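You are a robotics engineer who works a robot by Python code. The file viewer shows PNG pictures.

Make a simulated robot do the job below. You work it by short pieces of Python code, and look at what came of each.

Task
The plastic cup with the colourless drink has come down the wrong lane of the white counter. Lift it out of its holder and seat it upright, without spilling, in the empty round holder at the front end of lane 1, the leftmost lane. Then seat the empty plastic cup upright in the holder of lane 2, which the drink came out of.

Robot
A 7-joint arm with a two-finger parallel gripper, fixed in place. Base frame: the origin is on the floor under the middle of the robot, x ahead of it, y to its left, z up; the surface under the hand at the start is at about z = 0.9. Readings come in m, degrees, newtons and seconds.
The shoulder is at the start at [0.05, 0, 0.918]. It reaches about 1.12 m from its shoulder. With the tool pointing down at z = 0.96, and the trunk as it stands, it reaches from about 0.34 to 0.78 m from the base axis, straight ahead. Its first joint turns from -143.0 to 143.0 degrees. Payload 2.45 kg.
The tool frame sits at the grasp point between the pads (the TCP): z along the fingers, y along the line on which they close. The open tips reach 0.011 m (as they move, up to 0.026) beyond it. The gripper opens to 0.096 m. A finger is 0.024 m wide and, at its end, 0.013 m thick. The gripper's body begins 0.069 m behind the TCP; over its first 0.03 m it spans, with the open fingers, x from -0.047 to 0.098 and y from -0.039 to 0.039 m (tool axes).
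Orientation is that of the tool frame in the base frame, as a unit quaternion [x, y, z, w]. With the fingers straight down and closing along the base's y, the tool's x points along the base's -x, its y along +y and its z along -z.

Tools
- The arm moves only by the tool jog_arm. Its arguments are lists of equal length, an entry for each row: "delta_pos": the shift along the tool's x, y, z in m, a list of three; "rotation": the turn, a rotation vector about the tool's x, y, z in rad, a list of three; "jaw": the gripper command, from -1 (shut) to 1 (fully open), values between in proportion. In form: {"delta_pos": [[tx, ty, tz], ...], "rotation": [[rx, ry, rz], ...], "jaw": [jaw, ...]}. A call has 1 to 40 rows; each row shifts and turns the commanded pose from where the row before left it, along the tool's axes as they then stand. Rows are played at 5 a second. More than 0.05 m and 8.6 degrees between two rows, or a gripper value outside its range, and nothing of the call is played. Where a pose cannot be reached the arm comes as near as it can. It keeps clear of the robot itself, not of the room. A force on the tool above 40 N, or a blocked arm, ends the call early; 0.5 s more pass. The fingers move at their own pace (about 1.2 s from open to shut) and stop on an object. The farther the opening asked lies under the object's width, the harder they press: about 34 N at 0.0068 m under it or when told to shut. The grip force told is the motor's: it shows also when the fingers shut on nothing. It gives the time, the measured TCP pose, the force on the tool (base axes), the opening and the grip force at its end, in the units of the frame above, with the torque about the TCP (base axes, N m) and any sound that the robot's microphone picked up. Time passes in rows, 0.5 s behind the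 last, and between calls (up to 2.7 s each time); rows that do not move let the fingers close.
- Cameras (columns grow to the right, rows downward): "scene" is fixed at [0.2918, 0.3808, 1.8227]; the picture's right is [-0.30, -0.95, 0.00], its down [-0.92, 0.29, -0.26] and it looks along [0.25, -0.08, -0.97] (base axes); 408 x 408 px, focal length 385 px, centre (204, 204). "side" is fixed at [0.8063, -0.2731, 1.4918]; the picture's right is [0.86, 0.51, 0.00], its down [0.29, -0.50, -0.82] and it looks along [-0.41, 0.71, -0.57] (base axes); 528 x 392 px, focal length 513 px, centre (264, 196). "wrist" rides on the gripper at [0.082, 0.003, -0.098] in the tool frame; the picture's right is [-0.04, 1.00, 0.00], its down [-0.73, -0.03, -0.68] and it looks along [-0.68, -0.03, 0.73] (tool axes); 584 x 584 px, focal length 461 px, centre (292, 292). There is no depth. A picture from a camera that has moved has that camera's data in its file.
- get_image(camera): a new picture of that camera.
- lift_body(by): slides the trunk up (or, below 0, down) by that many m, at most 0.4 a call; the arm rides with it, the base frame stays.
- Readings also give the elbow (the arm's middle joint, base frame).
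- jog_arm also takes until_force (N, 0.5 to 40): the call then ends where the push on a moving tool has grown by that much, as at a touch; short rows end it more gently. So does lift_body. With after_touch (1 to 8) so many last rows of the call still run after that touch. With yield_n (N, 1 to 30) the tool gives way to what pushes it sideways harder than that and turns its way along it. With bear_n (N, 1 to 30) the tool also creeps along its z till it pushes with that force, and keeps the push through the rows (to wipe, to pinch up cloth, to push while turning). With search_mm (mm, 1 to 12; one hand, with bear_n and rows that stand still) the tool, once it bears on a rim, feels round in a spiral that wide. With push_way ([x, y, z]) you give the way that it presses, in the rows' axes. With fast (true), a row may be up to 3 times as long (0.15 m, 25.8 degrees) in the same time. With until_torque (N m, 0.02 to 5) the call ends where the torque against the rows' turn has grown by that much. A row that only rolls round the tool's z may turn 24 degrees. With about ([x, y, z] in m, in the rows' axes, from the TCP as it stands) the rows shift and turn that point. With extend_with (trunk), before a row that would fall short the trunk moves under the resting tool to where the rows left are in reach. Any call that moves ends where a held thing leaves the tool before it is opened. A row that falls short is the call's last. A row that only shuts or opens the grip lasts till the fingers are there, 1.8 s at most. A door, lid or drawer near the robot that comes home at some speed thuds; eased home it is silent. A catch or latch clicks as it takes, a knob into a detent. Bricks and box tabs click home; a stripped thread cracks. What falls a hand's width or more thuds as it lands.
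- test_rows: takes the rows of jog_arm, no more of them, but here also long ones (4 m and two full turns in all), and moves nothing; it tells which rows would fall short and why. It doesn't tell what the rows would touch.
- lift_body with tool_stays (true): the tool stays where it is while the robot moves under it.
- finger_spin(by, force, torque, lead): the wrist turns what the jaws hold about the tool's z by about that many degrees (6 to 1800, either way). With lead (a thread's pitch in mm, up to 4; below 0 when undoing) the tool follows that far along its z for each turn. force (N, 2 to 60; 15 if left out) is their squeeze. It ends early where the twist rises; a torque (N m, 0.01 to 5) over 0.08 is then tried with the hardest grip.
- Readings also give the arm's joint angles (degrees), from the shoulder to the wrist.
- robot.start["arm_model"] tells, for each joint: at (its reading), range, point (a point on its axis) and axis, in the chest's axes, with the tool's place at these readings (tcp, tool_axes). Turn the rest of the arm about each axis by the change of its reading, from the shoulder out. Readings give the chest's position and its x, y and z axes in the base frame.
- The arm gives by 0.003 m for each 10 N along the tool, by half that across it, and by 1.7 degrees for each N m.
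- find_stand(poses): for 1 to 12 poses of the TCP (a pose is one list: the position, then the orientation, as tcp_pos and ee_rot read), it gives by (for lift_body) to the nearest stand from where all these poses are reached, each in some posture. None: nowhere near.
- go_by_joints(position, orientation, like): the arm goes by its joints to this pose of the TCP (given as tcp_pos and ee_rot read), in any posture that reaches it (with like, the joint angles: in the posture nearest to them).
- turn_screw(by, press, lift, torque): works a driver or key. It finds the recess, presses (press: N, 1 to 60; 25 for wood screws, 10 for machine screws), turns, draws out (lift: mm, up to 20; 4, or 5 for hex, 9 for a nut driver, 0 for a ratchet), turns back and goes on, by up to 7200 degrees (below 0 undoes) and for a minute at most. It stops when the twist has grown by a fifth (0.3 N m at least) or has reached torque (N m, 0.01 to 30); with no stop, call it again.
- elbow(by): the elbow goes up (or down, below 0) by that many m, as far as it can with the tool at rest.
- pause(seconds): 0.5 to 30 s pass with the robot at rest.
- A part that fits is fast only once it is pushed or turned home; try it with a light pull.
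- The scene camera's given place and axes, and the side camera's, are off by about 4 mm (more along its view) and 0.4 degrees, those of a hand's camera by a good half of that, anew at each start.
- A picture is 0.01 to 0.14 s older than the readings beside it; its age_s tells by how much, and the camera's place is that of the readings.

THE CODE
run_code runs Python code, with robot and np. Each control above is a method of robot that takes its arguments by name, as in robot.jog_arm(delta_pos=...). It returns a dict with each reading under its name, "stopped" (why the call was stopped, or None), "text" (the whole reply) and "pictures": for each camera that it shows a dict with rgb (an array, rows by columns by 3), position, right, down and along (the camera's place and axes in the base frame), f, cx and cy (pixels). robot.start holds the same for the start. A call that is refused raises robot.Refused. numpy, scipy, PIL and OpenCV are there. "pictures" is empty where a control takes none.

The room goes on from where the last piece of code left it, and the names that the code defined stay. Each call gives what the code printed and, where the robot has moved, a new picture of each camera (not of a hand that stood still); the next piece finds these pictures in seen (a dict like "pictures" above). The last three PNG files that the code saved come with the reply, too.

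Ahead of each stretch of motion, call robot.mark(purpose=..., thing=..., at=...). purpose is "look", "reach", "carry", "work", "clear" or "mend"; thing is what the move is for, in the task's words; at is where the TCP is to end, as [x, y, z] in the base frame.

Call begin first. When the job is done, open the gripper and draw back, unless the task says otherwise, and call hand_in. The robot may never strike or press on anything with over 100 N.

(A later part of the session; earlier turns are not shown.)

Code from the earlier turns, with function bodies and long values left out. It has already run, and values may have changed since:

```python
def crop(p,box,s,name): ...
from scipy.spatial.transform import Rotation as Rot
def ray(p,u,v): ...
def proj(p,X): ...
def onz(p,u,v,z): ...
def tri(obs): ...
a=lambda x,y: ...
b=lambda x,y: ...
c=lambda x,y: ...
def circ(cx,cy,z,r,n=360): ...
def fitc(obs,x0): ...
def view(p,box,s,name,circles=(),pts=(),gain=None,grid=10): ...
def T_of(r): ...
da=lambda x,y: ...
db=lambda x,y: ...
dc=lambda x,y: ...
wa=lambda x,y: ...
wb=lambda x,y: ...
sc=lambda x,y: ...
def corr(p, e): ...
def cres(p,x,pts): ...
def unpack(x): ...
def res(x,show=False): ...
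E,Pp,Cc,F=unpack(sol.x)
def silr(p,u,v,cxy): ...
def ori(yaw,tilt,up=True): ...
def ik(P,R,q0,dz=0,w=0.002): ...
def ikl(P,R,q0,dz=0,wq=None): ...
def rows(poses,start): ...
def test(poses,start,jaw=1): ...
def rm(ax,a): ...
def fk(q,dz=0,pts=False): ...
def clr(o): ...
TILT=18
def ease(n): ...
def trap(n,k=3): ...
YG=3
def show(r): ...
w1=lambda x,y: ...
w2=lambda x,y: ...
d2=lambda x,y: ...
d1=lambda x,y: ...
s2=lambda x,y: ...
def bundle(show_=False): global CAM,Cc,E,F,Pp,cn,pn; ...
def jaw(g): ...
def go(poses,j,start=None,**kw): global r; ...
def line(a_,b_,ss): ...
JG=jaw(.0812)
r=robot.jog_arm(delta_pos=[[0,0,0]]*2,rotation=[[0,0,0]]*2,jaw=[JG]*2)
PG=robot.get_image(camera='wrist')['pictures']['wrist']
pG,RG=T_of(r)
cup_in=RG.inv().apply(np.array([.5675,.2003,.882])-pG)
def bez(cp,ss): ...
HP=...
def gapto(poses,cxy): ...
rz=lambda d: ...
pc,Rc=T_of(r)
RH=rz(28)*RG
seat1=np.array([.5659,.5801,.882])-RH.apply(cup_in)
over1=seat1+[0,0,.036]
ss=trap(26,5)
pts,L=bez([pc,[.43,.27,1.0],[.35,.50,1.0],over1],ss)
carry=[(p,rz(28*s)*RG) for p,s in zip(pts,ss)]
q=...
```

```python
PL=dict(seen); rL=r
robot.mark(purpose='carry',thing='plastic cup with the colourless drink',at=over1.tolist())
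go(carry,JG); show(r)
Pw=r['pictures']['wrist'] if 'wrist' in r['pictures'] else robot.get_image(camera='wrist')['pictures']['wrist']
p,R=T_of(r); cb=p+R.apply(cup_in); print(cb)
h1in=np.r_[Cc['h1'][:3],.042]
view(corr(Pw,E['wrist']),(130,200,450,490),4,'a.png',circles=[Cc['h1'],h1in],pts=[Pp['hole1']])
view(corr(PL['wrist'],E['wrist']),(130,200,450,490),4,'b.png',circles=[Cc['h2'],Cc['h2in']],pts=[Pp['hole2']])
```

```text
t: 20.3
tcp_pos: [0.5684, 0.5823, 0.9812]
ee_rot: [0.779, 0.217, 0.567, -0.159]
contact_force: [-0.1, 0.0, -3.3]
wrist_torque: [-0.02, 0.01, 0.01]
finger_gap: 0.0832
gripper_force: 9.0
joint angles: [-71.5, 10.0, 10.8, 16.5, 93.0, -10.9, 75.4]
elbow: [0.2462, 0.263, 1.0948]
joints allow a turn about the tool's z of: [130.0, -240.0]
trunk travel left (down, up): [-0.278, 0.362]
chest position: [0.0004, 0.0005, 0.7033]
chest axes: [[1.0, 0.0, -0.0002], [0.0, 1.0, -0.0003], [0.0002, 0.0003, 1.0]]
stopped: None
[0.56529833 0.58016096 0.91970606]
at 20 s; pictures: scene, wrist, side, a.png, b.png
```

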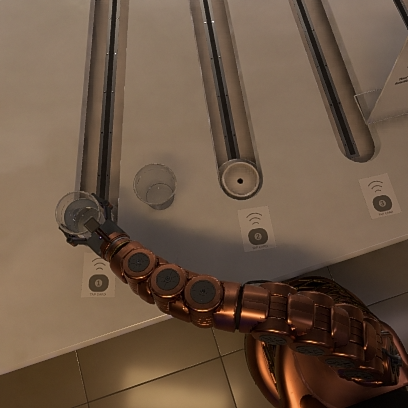

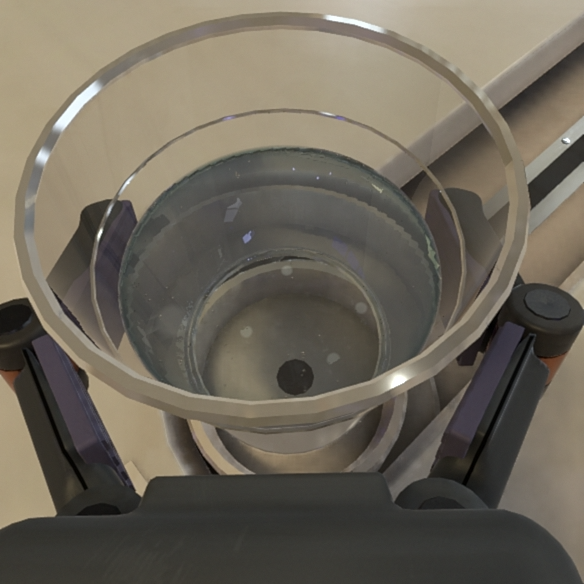

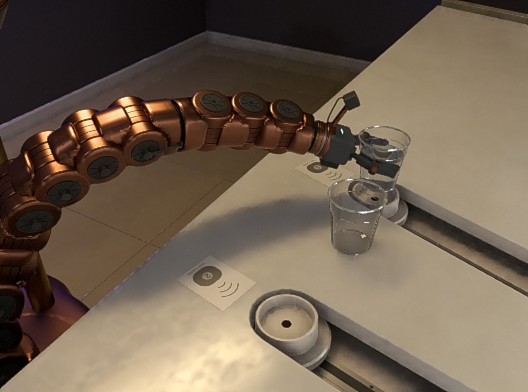

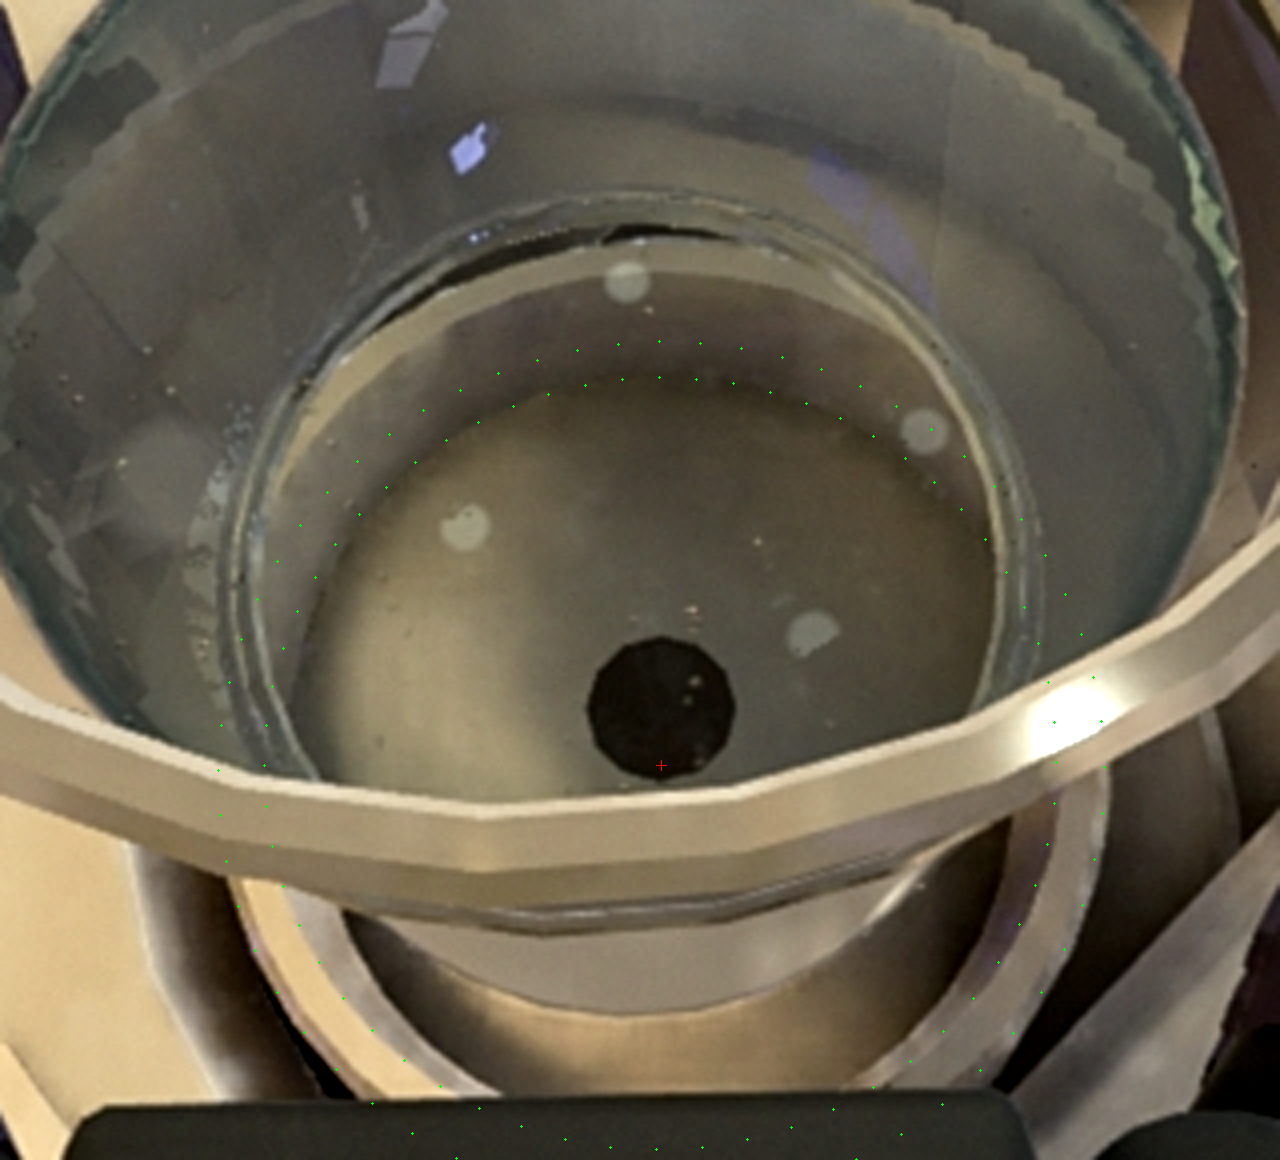

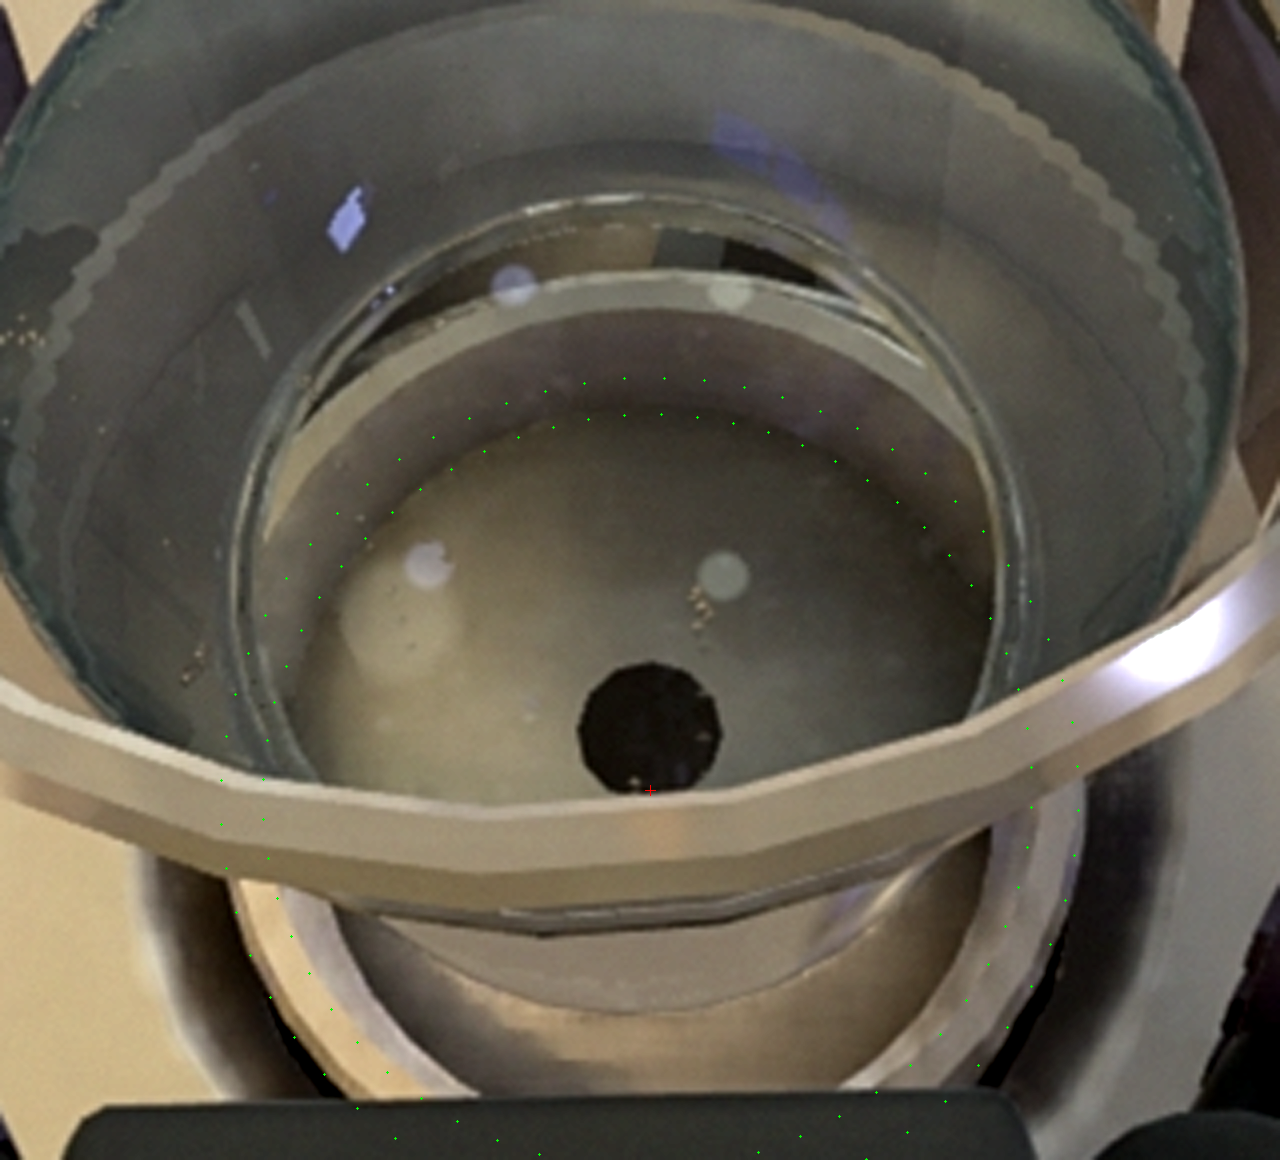

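```python
robot.mark(purpose='carry',thing='plastic cup with the colourless drink',at=seat1.tolist())
ss=np.cumsum([3,5,5,5,5,5,4,3,2,1.5,1]); ss=ss/ss[-1]
go(line(T_of(r),(seat1-[0,0,.002],RH),ss),JG,until_force=3.5); show(r)
```

```text
t: 23.1
tcp_pos: [0.57, 0.5834, 0.9429]
ee_rot: [0.778, 0.218, 0.568, -0.157]
contact_force: [-0.6, 0.3, -2.9]
wrist_torque: [-0.01, 0.02, 0.02]
finger_gap: 0.0832
gripper_force: 9.0
joint angles: [-67.3, 10.3, 8.5, 18.5, 83.3, -10.1, 90.5]
elbow: [0.249, 0.2704, 1.0839]
joints allow a turn about the tool's z of: [110.0, -260.0]
trunk travel left (down, up): [-0.279, 0.361]
chest position: [0.0004, 0.0006, 0.7033]
chest axes: [[1.0, 0.0, -0.0001], [0.0, 1.0, -0.0004], [0.0001, 0.0004, 1.0]]
stopped in row 11: the force on the tool changed by as much as was asked; the commanded pose now lies on the row's line, as far along as the tool got
stopped: stopped in row 11: the force on the tool changed by as much as was asked; the commanded pose now lies on the row's line, as far along as the tool got
at 23 s; pictures: scene, wrist, side
```

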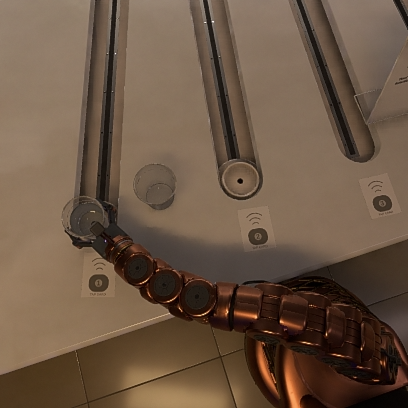

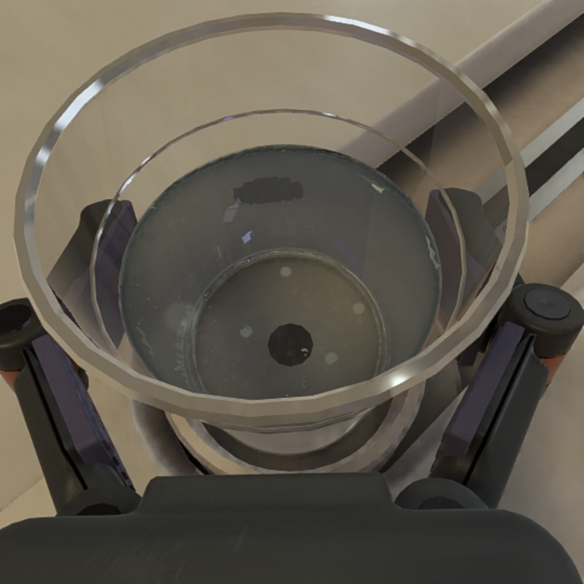

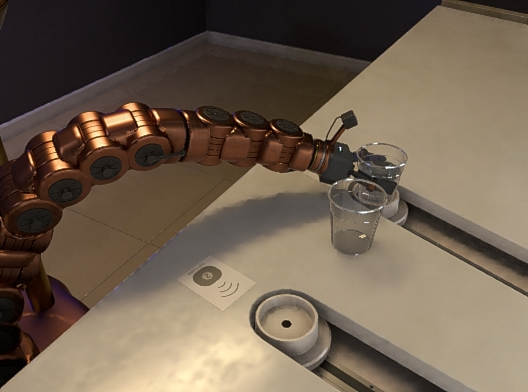

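```python
p,R=T_of(r)
robot.mark(purpose='clear',thing='plastic cup with the colourless drink',at=(p-[0,0,.0008]).tolist())
go([(p-[0,0,.0008],R)]*4,[JG,JG,jaw(.088),1.0]); show(r)
E1=np.r_[Cc['erim'][:2],.9605]; YE=20; RE=ori(YE,TILT); zE=RE.apply([0,0,1])
PREE=E1-.082*zE
p,R=T_of(r); zH=R.apply([0,0,1])
ss=trap(14,3)
pts,L=bez([p,p-.11*zH,p-.17*zH,PREE-.08*zE,PREE],ss)
rv=(R.inv()*RE).as_rotvec(); sm=lambda s:np.clip(s,0,1)**2*(3-2*np.clip(s,0,1))
way=[(P,R*Rot.from_rotvec(rv*sm((s-.25)/.7))) for P,s in zip(pts,ss)]
print(L)
for P,Q in way: print(P.round(3),round(gapto([(P,Q)],Cc['h1'][:2]),3),round(gapto([(P,Q)],Cc['erim'][:2]),3), R.inv().apply(P-p).round(4))
print(test(way+[(E1,RE)],(p,R))['text'])
```

```text
t: 24.3
tcp_pos: [0.5687, 0.5836, 0.9431]
ee_rot: [0.778, 0.218, 0.569, -0.157]
contact_force: [0.2, 0.1, -0.4]
mean force: [-0.02, -0.04, -0.07]
wrist_torque: [-0.02, 0.0, 0.02]
finger_gap: 0.0962
gripper_force: 0.1
joint angles: [-67.2, 10.2, 8.5, 18.6, 82.9, -10.1, 91.1]
elbow: [0.2481, 0.2708, 1.0842]
joints allow a turn about the tool's z of: [110.0, -260.0]
trunk travel left (down, up): [-0.279, 0.361]
chest position: [0.0003, 0.0005, 0.7033]
chest axes: [[1.0, 0.0, 0.0], [0.0, 1.0, -0.0003], [0.0, 0.0003, 1.0]]
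stopped: None
0.299879403820313
[0.563 0.58  0.945] -0.002 0.042 [-0.      0.     -0.0068]
[0.552 0.573 0.949] -0.002 0.038 [-0.      0.0001 -0.0204]
[0.536 0.563 0.956] 0.003 0.036 [-0.      0.0005 -0.0409]
[0.514 0.548 0.964] 0.019 0.038 [-0.0001  0.0023 -0.0681]
[0.495 0.531 0.972] 0.037 0.041 [-0.0003  0.0068 -0.0949]
[0.478 0.511 0.979] 0.055 0.037 [-0.0007  0.0152 -0.1209]
[0.465 0.488 0.986] 0.073 0.037 [-0.0013  0.0282 -0.1448]
[0.457 0.463 0.992] 0.089 0.041 [-0.0021  0.0459 -0.1654]
[0.455 0.436 0.996] 0.101 0.048 [-0.0031  0.0678 -0.1815]
[0.46  0.409 0.998] 0.112 0.054 [-0.0043  0.0932 -0.1912]
[0.474 0.386 0.996] 0.118 0.054 [-0.0056  0.1201 -0.1904]
[0.492 0.378 0.992] 0.115 0.047 [-0.0064  0.1364 -0.1787]
[0.505 0.379 0.988] 0.108 0.038 [-0.0067  0.1425 -0.1666]
[0.511 0.38  0.986] 0.103 0.033 [-0.0068  0.1442 -0.16  ]
every row is in reach
at 24 s; pictures: scene, wrist, side
```

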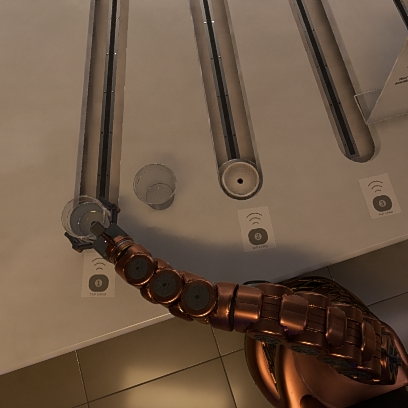

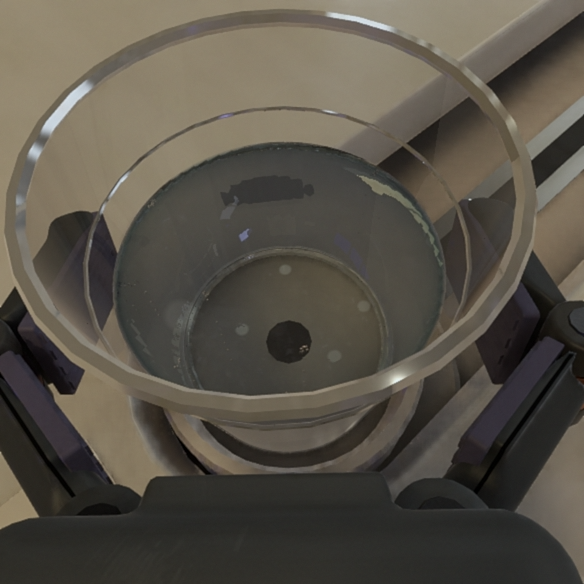

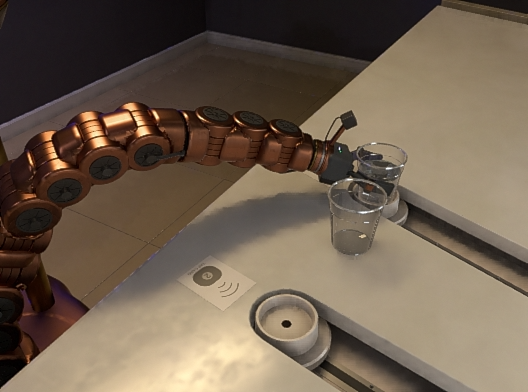

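```python
robot.mark(purpose='reach',thing='empty plastic cup',at=PREE.tolist())
go(way,1.0); show(r)
Pw=r['pictures']['wrist'] if 'wrist' in r['pictures'] else robot.get_image(camera='wrist')['pictures']['wrist']
P3w=Pw
view(corr(Pw,E['wrist']),(110,0,460,340),3,'a.png',circles=[Cc[k] for k in('erim','estep','ebase')])
```

```text
t: 27.6
tcp_pos: [0.5109, 0.3799, 0.9854]
ee_rot: [0.797, 0.139, 0.578, -0.102]
contact_force: [0.4, -0.3, 0.7]
wrist_torque: [0.0, 0.0, 0.0]
finger_gap: 0.0962
gripper_force: 0.1
joint angles: [-60.7, 0.0, 8.3, 28.2, 76.2, -14.9, 103.0]
elbow: [0.183, 0.1104, 1.1499]
joints allow a turn about the tool's z of: [90.0, -270.0]
trunk travel left (down, up): [-0.279, 0.361]
chest position: [0.0003, 0.0004, 0.7036]
chest axes: [[1.0, 0.0, 0.0], [0.0, 1.0, -0.0002], [0.0, 0.0002, 1.0]]
stopped: None
at 28 s; pictures: scene, wrist, side, a.png
```

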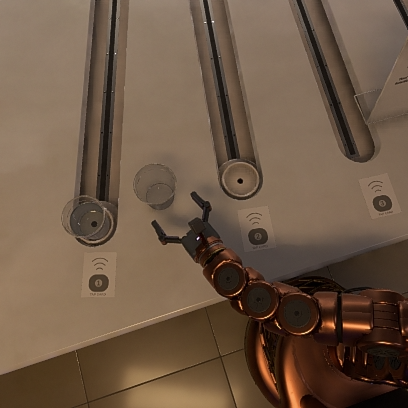

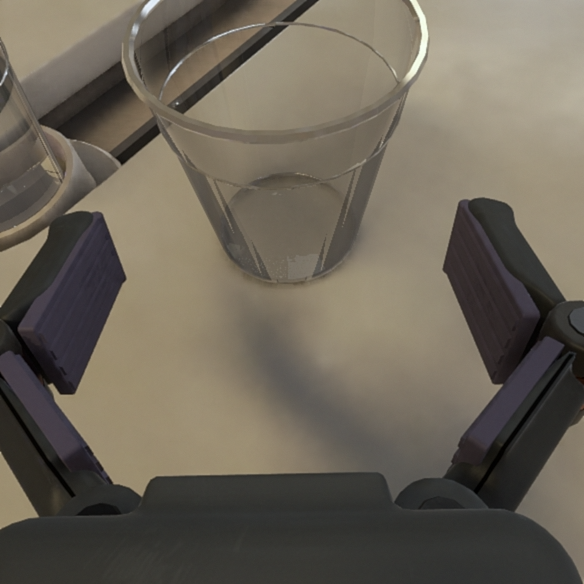

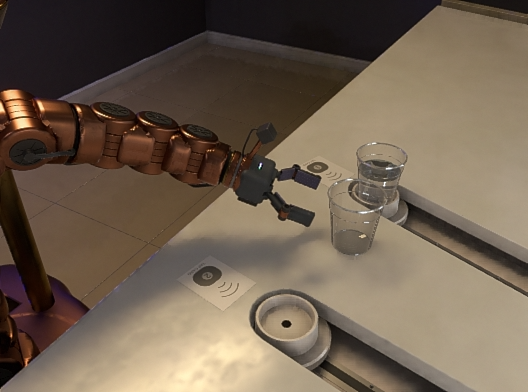

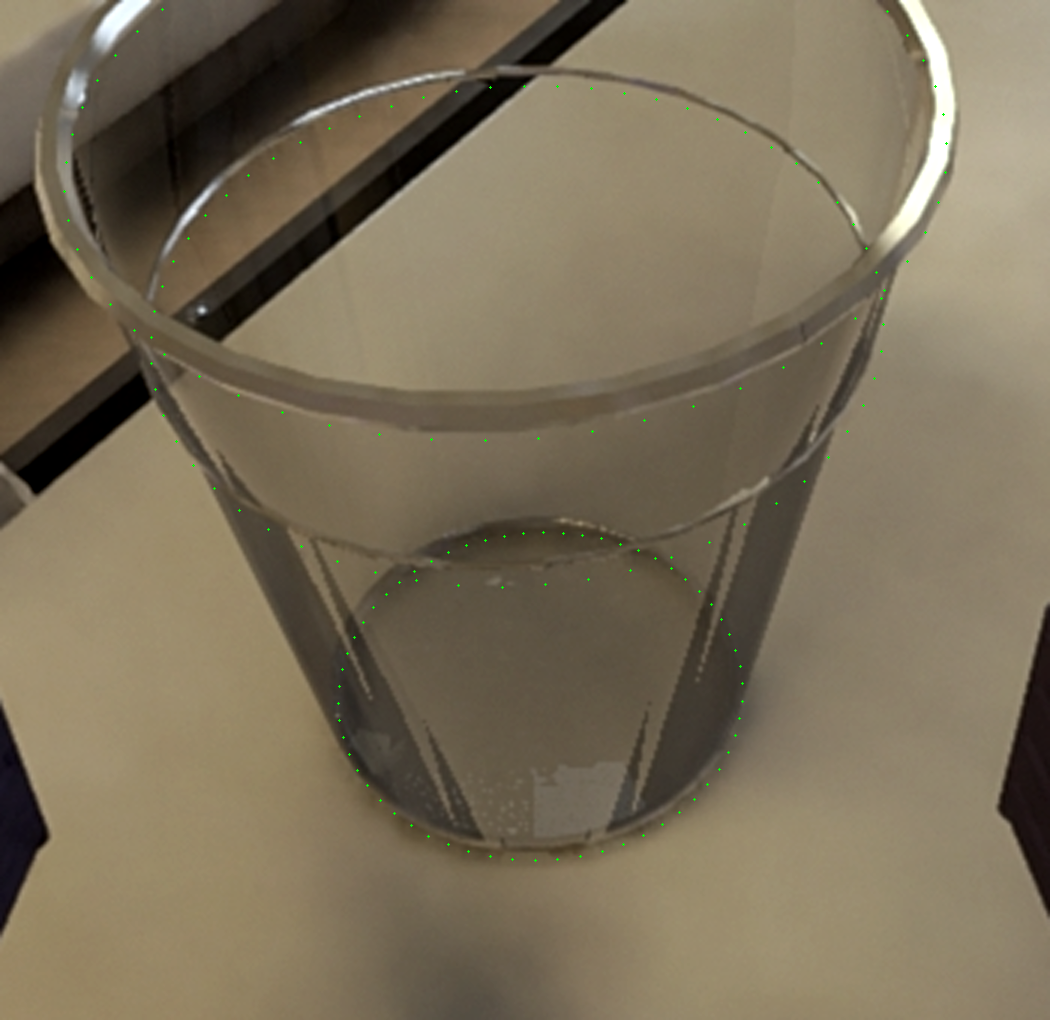

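```python
fw=np.array([np.cos(np.radians(YE)),np.sin(np.radians(YE)),0]); lf=np.array([-fw[1],fw[0],0])
ecup=np.r_[Cc['erim'][:2],.900]+.0008*lf+.001*fw
E1=np.r_[ecup[:2],.9612]+.002*fw
robot.mark(purpose='reach',thing='empty plastic cup',at=E1.tolist())
go(line(T_of(r),(E1,RE),trap(8,2)),1.0); show(r)
JE=jaw(.0827)
if r['stopped'] is None and np.abs(np.array(r['tcp_pos'])-E1).max()<.003 and np.linalg.norm(r['contact_force'])<3:
    r=robot.jog_arm(delta_pos=[[0,0,0]]*2,rotation=[[0,0,0]]*2,jaw=[JE]*2); show(r)
```

```text
t: 29.6
tcp_pos: [0.5863, 0.4086, 0.9628]
ee_rot: [0.798, 0.138, 0.577, -0.101]
contact_force: [-0.2, 0.0, 0.4]
wrist_torque: [0.0, 0.02, -0.02]
finger_gap: 0.0962
gripper_force: 0.0
joint angles: [-56.8, 4.1, 9.4, 25.1, 71.8, -12.7, 102.8]
elbow: [0.2377, 0.153, 1.1271]
joints allow a turn about the tool's z of: [90.0, -280.0]
trunk travel left (down, up): [-0.279, 0.361]
chest position: [0.0003, 0.0004, 0.7036]
chest axes: [[1.0, 0.0, 0.0], [0.0, 1.0, -0.0002], [0.0, 0.0002, 1.0]]
stopped: None
t: 30.6
tcp_pos: [0.585, 0.4081, 0.9617]
ee_rot: [0.797, 0.139, 0.579, -0.101]
contact_force: [-0.1, 0.7, 0.8]
mean force: [0.04, 0.08, 0.5]
wrist_torque: [-0.01, 0.0, 0.02]
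finger_gap: 0.0841
gripper_force: 4.6
joint angles: [-56.7, 4.0, 9.4, 25.1, 71.8, -12.7, 102.9]
elbow: [0.2378, 0.1517, 1.1262]
joints allow a turn about the tool's z of: [90.0, -280.0]
trunk travel left (down, up): [-0.279, 0.361]
chest position: [0.0003, 0.0004, 0.7036]
chest axes: [[1.0, 0.0, 0.0001], [0.0, 1.0, -0.0002], [-0.0001, 0.0002, 1.0]]
stopped: None
at 31 s; pictures: scene, wrist, side
```

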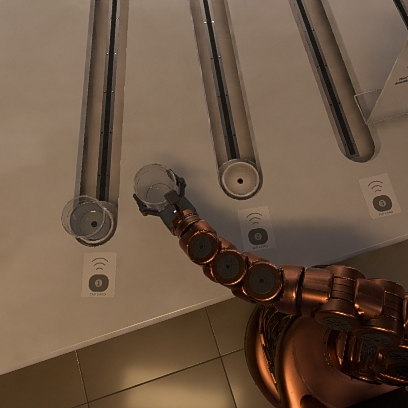

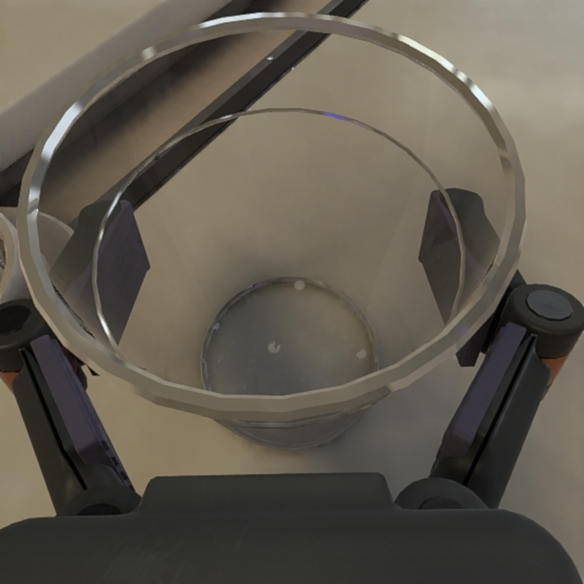

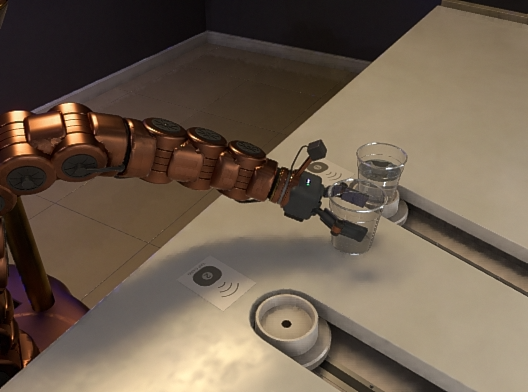

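```python
pE,RE2=T_of(r); PE=dict(seen)
ecup_in=RE2.inv().apply(np.r_[Cc['erim'][:2],.900]+.0005*lf-pE)
R2=rz(YG-YE)*RE2
seat2=np.array([.5667,.2002,.882])-R2.apply(ecup_in); over2=seat2+[0,0,.034]
ss=trap(15,3)
pts,L=bez([pE,pE+[0,0,.06],over2+[0,0,.045],over2],ss)
carry2=[(P,rz((YG-YE)*sm(s))*RE2) for P,s in zip(pts,ss)]
t=test(carry2+[(seat2,R2)],(pE,RE2),JE)['text']; print(t,seat2,ecup_in,cup_in)
if 'every row' in t:
    robot.mark(purpose='carry',thing='empty plastic cup',at=over2.tolist())
    go(carry2,JE); show(r)
    Pw=r['pictures']['wrist'] if 'wrist' in r['pictures'] else robot.get_image(camera='wrist')['pictures']['wrist']
    p,R=T_of(r); cb=p+R.apply(ecup_in); print(cb)
    cs=[np.r_[cb+[0,0,.001],.0346],np.r_[cb+[0,0,.1017],.0472]]
    view(corr(Pw,E['wrist']),(0,0,584,500),2,'a.png',circles=[Cc['h2'],Cc['h2in']]+cs,pts=[Pp['hole2']])
    view(corr(robot.get_image(camera='side')['pictures']['side'],E['side']),(220,210,350,370),7,'b.png',circles=[Cc['h2']]+cs,pts=[Pp['hole2']])
```

```text
every row is in reach [0.56773341 0.20042621 0.9437    ] [-0.05900103  0.00017766  0.01807916] [-0.05967948  0.00032392  0.01529557]
t: 34.0
tcp_pos: [0.5703, 0.2014, 0.9788]
ee_rot: [0.808, 0.021, 0.589, -0.014]
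contact_force: [0.3, -1.0, 0.3]
wrist_torque: [-0.02, 0.02, 0.0]
finger_gap: 0.0841
gripper_force: 3.8
joint angles: [-43.8, -2.4, 12.3, 30.6, 69.2, -17.1, 104.3]
elbow: [0.1943, 0.0233, 1.146]
joints allow a turn about the tool's z of: [80.0, -290.0]
trunk travel left (down, up): [-0.279, 0.361]
chest position: [0.0003, 0.0004, 0.7037]
chest axes: [[1.0, 0.0, 0.0], [0.0, 1.0, -0.0002], [0.0, 0.0002, 1.0]]
stopped: None
[0.56947036 0.20104969 0.9170975 ]
at 34 s; pictures: scene, wrist, side, a.png, b.png
```

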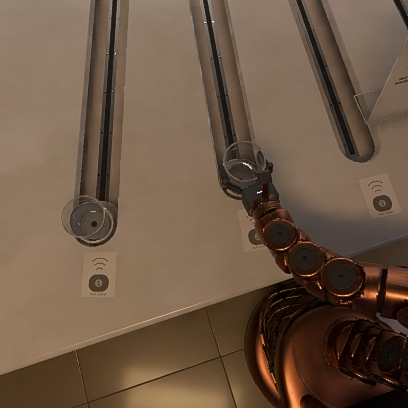

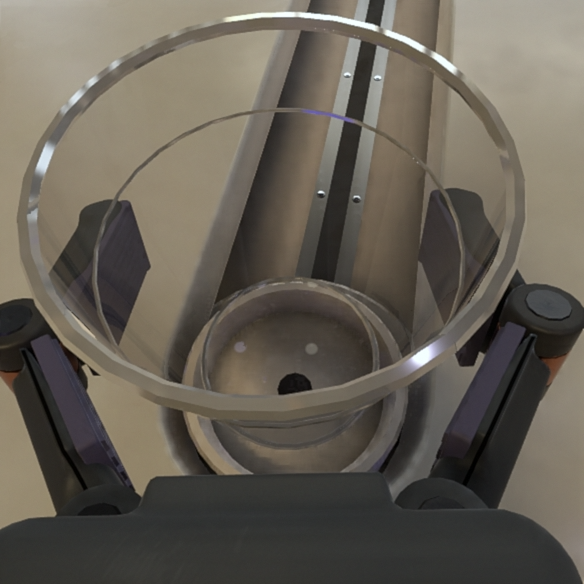

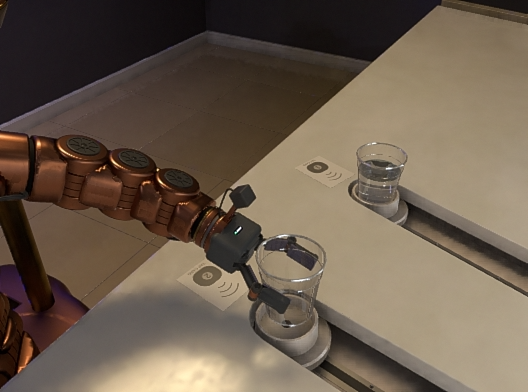

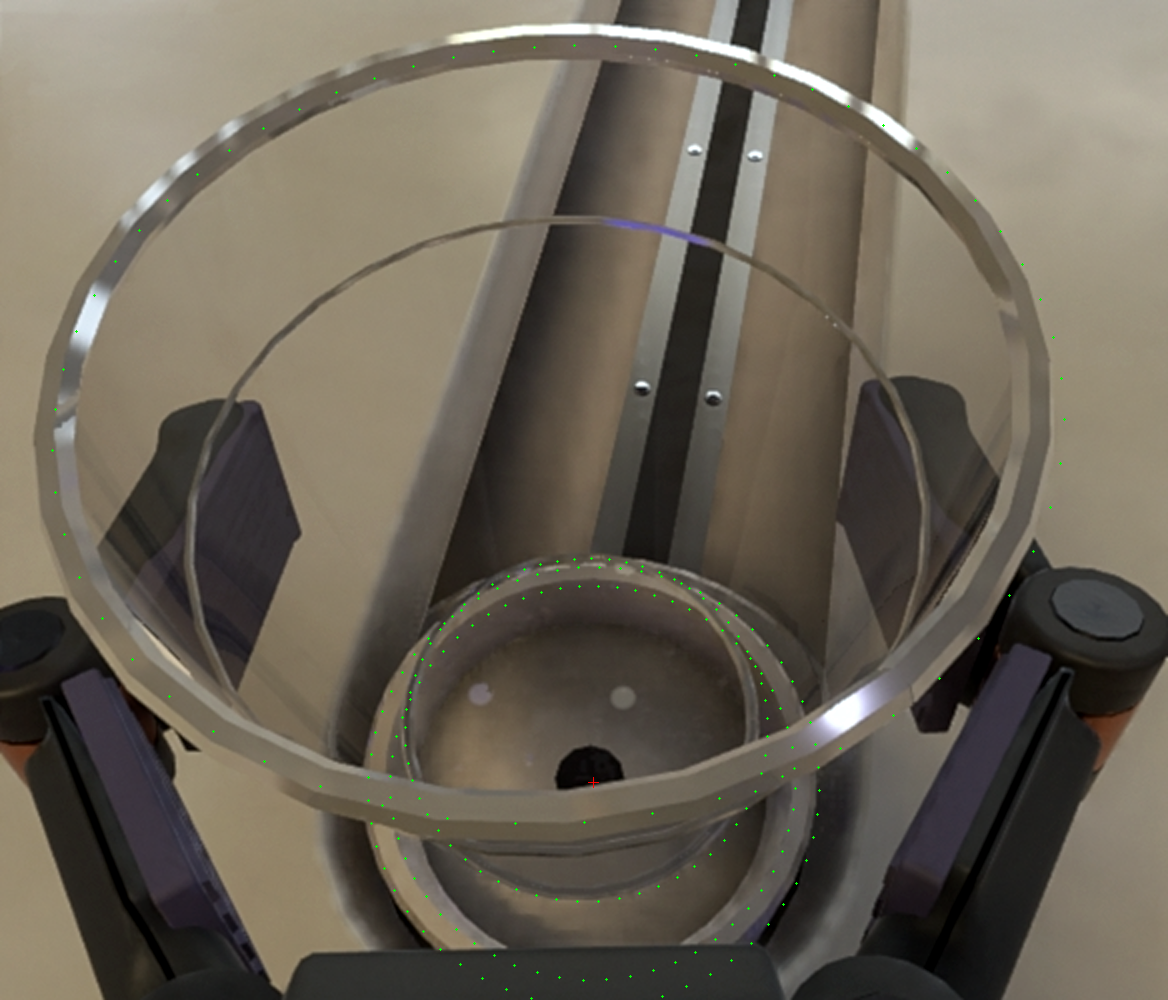

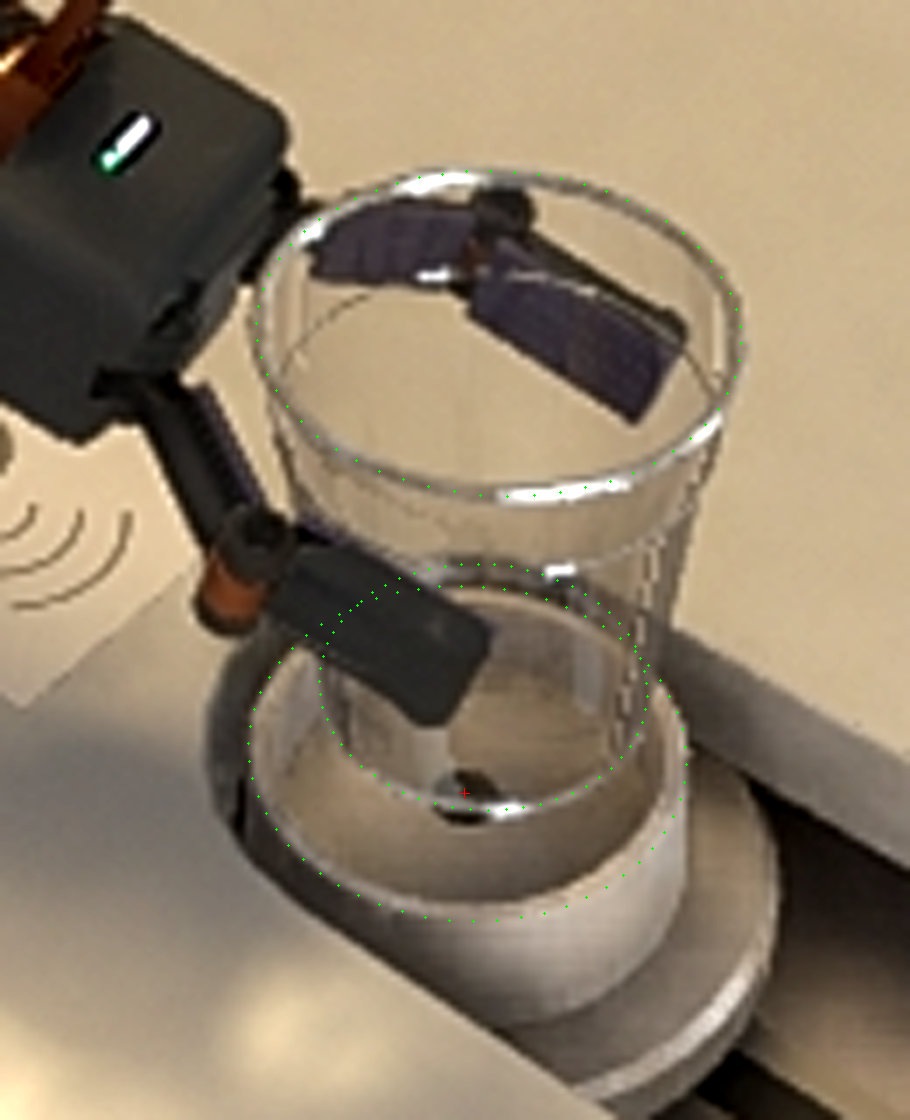

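```python
p,R=T_of(r); tgt=seat2-[0,0,.0025]
ss=np.cumsum([3,5,5,5,5,4,3,2,1.5,1]); ss=ss/ss[-1]
ps=[(np.r_[p[:2]+(tgt[:2]-p[:2])*min(1,s*2),p[2]+(tgt[2]-p[2])*s],R2) for s in ss]
robot.mark(purpose='carry',thing='empty plastic cup',at=seat2.tolist())
go(ps,JE,until_force=2.2); show(r)
```

```text
t: 36.5
tcp_pos: [0.5686, 0.2, 0.9439]
ee_rot: [0.808, 0.022, 0.588, -0.014]
contact_force: [-0.3, 0.8, -1.1]
wrist_torque: [-0.01, -0.05, 0.02]
finger_gap: 0.0836
gripper_force: 3.8
joint angles: [-42.1, -2.0, 13.4, 32.2, 61.8, -17.9, 112.0]
elbow: [0.2033, 0.0256, 1.1306]
joints allow a turn about the tool's z of: [80.0, -210.0]
trunk travel left (down, up): [-0.279, 0.361]
chest position: [0.0003, 0.0004, 0.7036]
chest axes: [[1.0, 0.0, 0.0], [0.0, 1.0, -0.0001], [0.0, 0.0001, 1.0]]
stopped in row 9: the force on the tool changed by as much as was asked; the commanded pose now lies on the row's line, as far along as the tool got
stopped: stopped in row 9: the force on the tool changed by as much as was asked; the commanded pose now lies on the row's line, as far along as the tool got
at 36 s; pictures: scene, wrist, side
```

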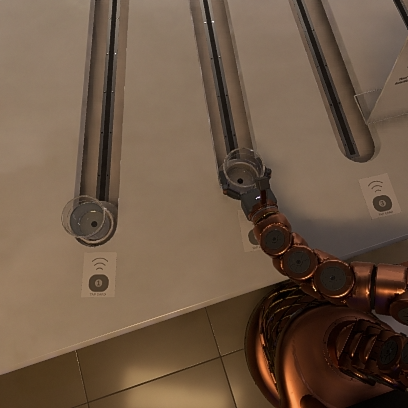

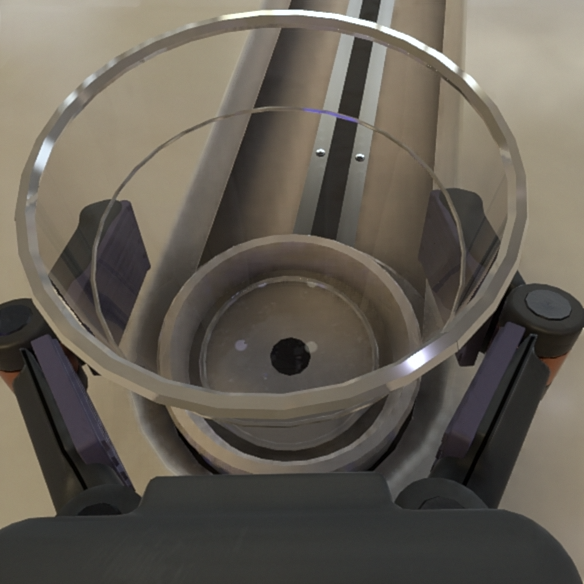

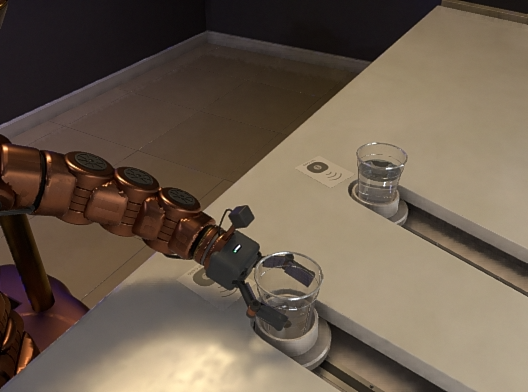

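```python
p,R=T_of(r); z=R.apply([0,0,1]); end=p-.115*z+[0,0,.11]
pts,L=bez([p,p-.08*z,p-.125*z,p-.12*z+[0,0,.02],end],trap(11,3))
back=[(p,R)]*3+[(P,R) for P in pts]
for P in pts[:6]: print(R.inv().apply(P-p).round(4))
t=test(back,(p,R))['text']; print(t)
if 'every row' in t:
    robot.mark(purpose='clear',thing='empty plastic cup',at=end.tolist())
    go(back,[jaw(.088)]+[1.0]*(len(back)-1)); show(r)
    cs=[Cc['h1'],Cc['h2'],np.r_[Cc['h1'][:2],.9833,.0473],np.r_[Cc['h2'][:2],.9833,.0473],np.r_[Cc['h1'][:2],Cc['liq'][2:]]]
    view(corr(robot.get_image(camera='side')['pictures']['side'],E['side']),(230,125,430,375),5,'a.png',circles=cs)
    view(corr(robot.get_image(camera='scene')['pictures']['scene'],E['scene']),(45,130,295,310),5,'b.png',circles=cs[:4])
```

```text
[ 0.      0.     -0.0067]
[ 0.    0.   -0.02]
[ 0.0002  0.     -0.0401]
[ 0.0013  0.     -0.0668]
[ 0.0054  0.     -0.0931]
[ 1.800e-02  1.000e-04 -1.163e-01]
every row is in reach
t: 39.9
tcp_pos: [0.4596, 0.195, 1.0898]
ee_rot: [0.809, 0.023, 0.587, -0.015]
contact_force: [0.7, 0.4, 0.0]
wrist_torque: [0.0, 0.0, 0.0]
finger_gap: 0.096
gripper_force: 0.0
joint angles: [-69.2, -8.0, 13.0, 28.5, 85.5, -26.0, 83.2]
elbow: [0.136, -0.0343, 1.1707]
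joints allow a turn about the tool's z of: [90.0, -250.0]
trunk travel left (down, up): [-0.279, 0.361]
chest position: [0.0003, 0.0004, 0.7031]
chest axes: [[1.0, 0.0, 0.0], [0.0, 1.0, -0.0001], [0.0, 0.0001, 1.0]]
stopped: None
at 40 s; pictures: scene, wrist, side, a.png, b.png
```

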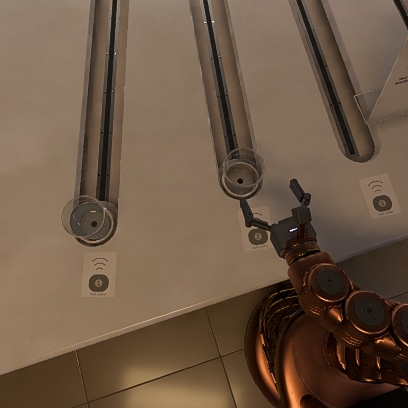

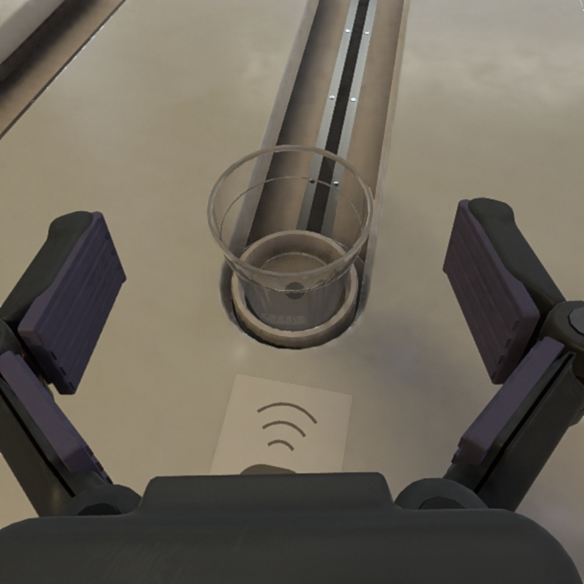

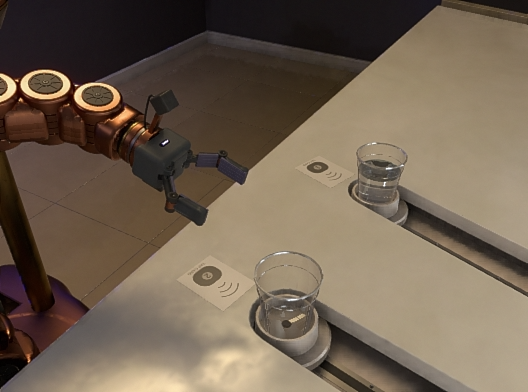

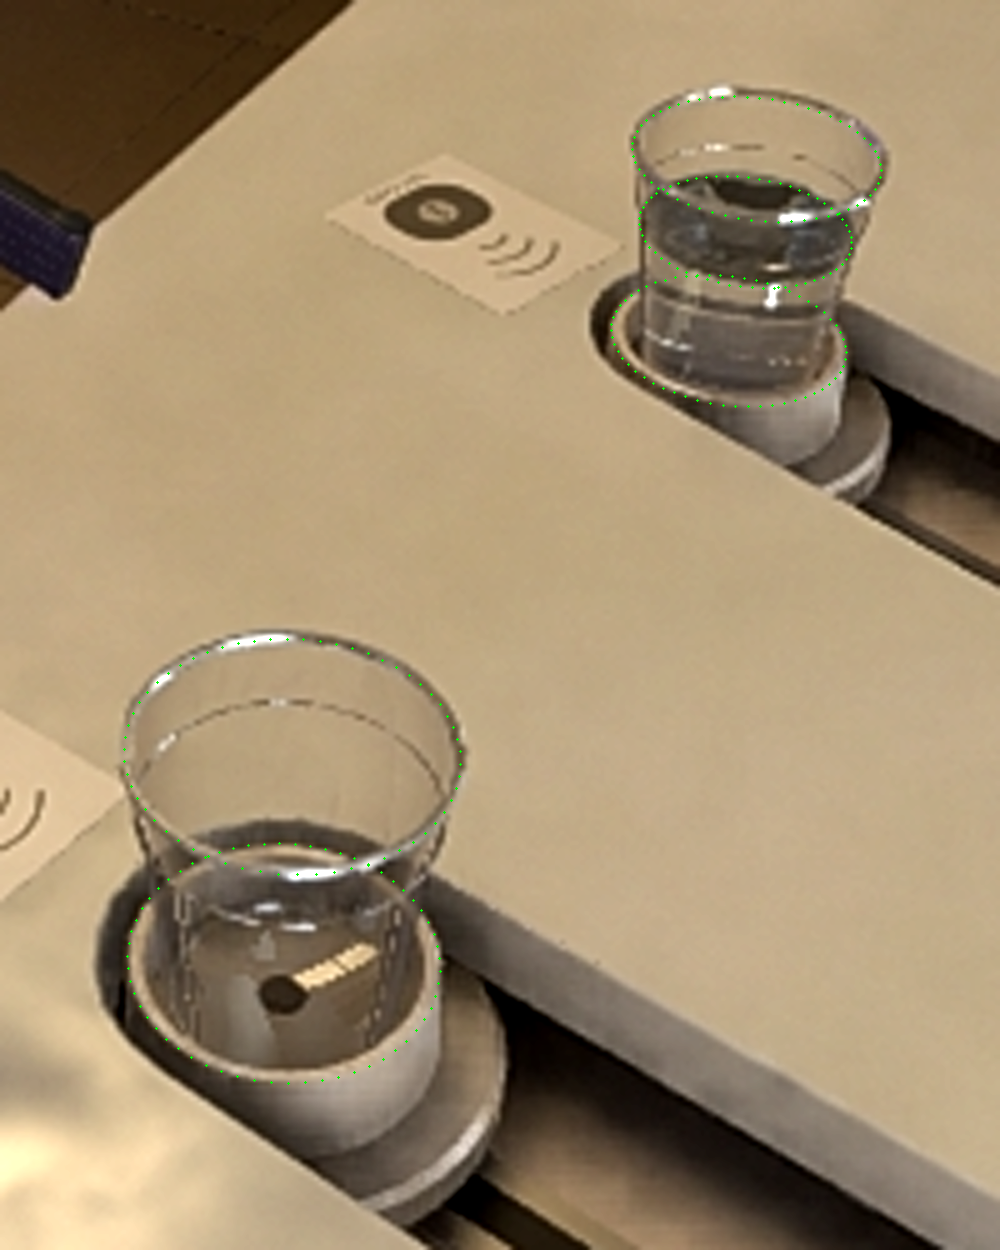

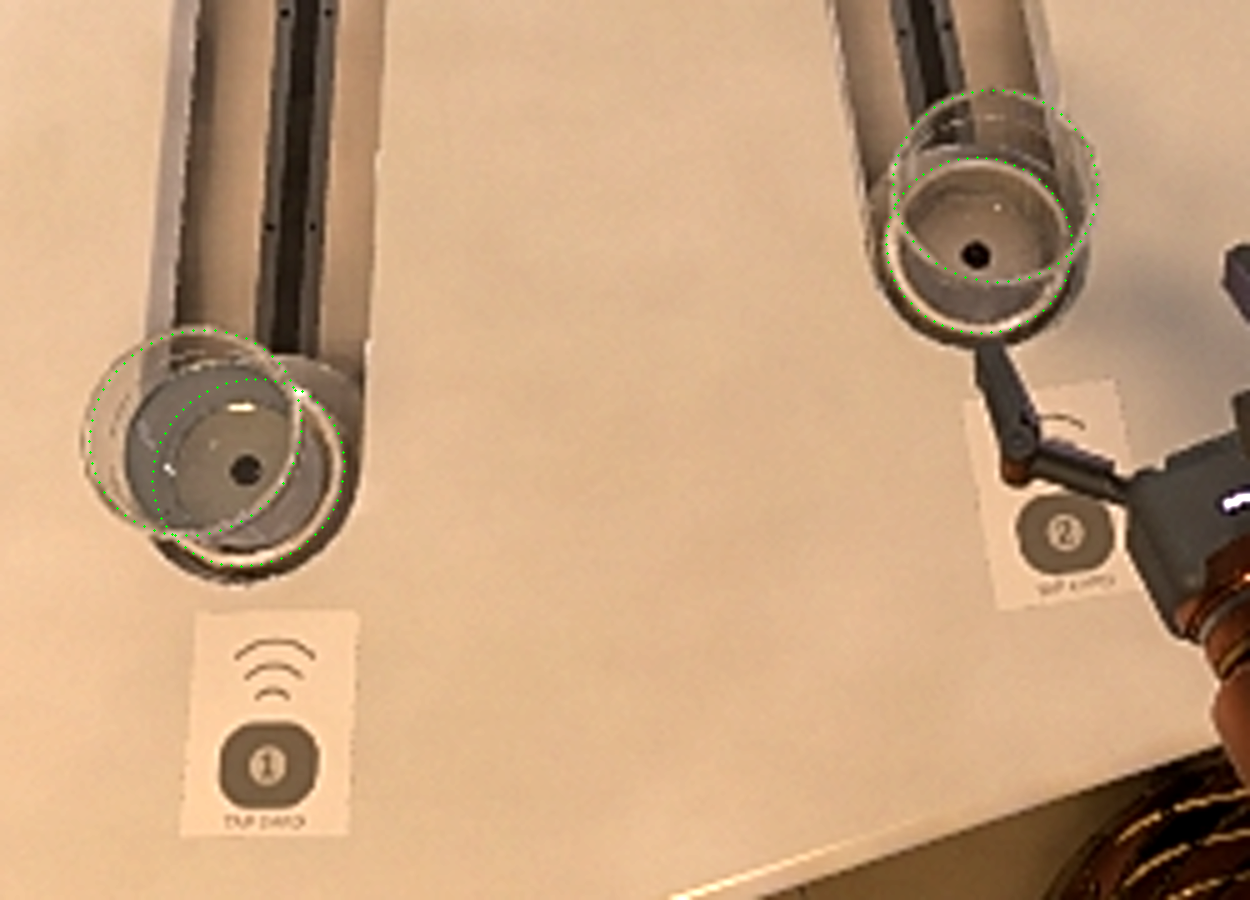

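Request:
hand_in()

```text
Handed in.
```

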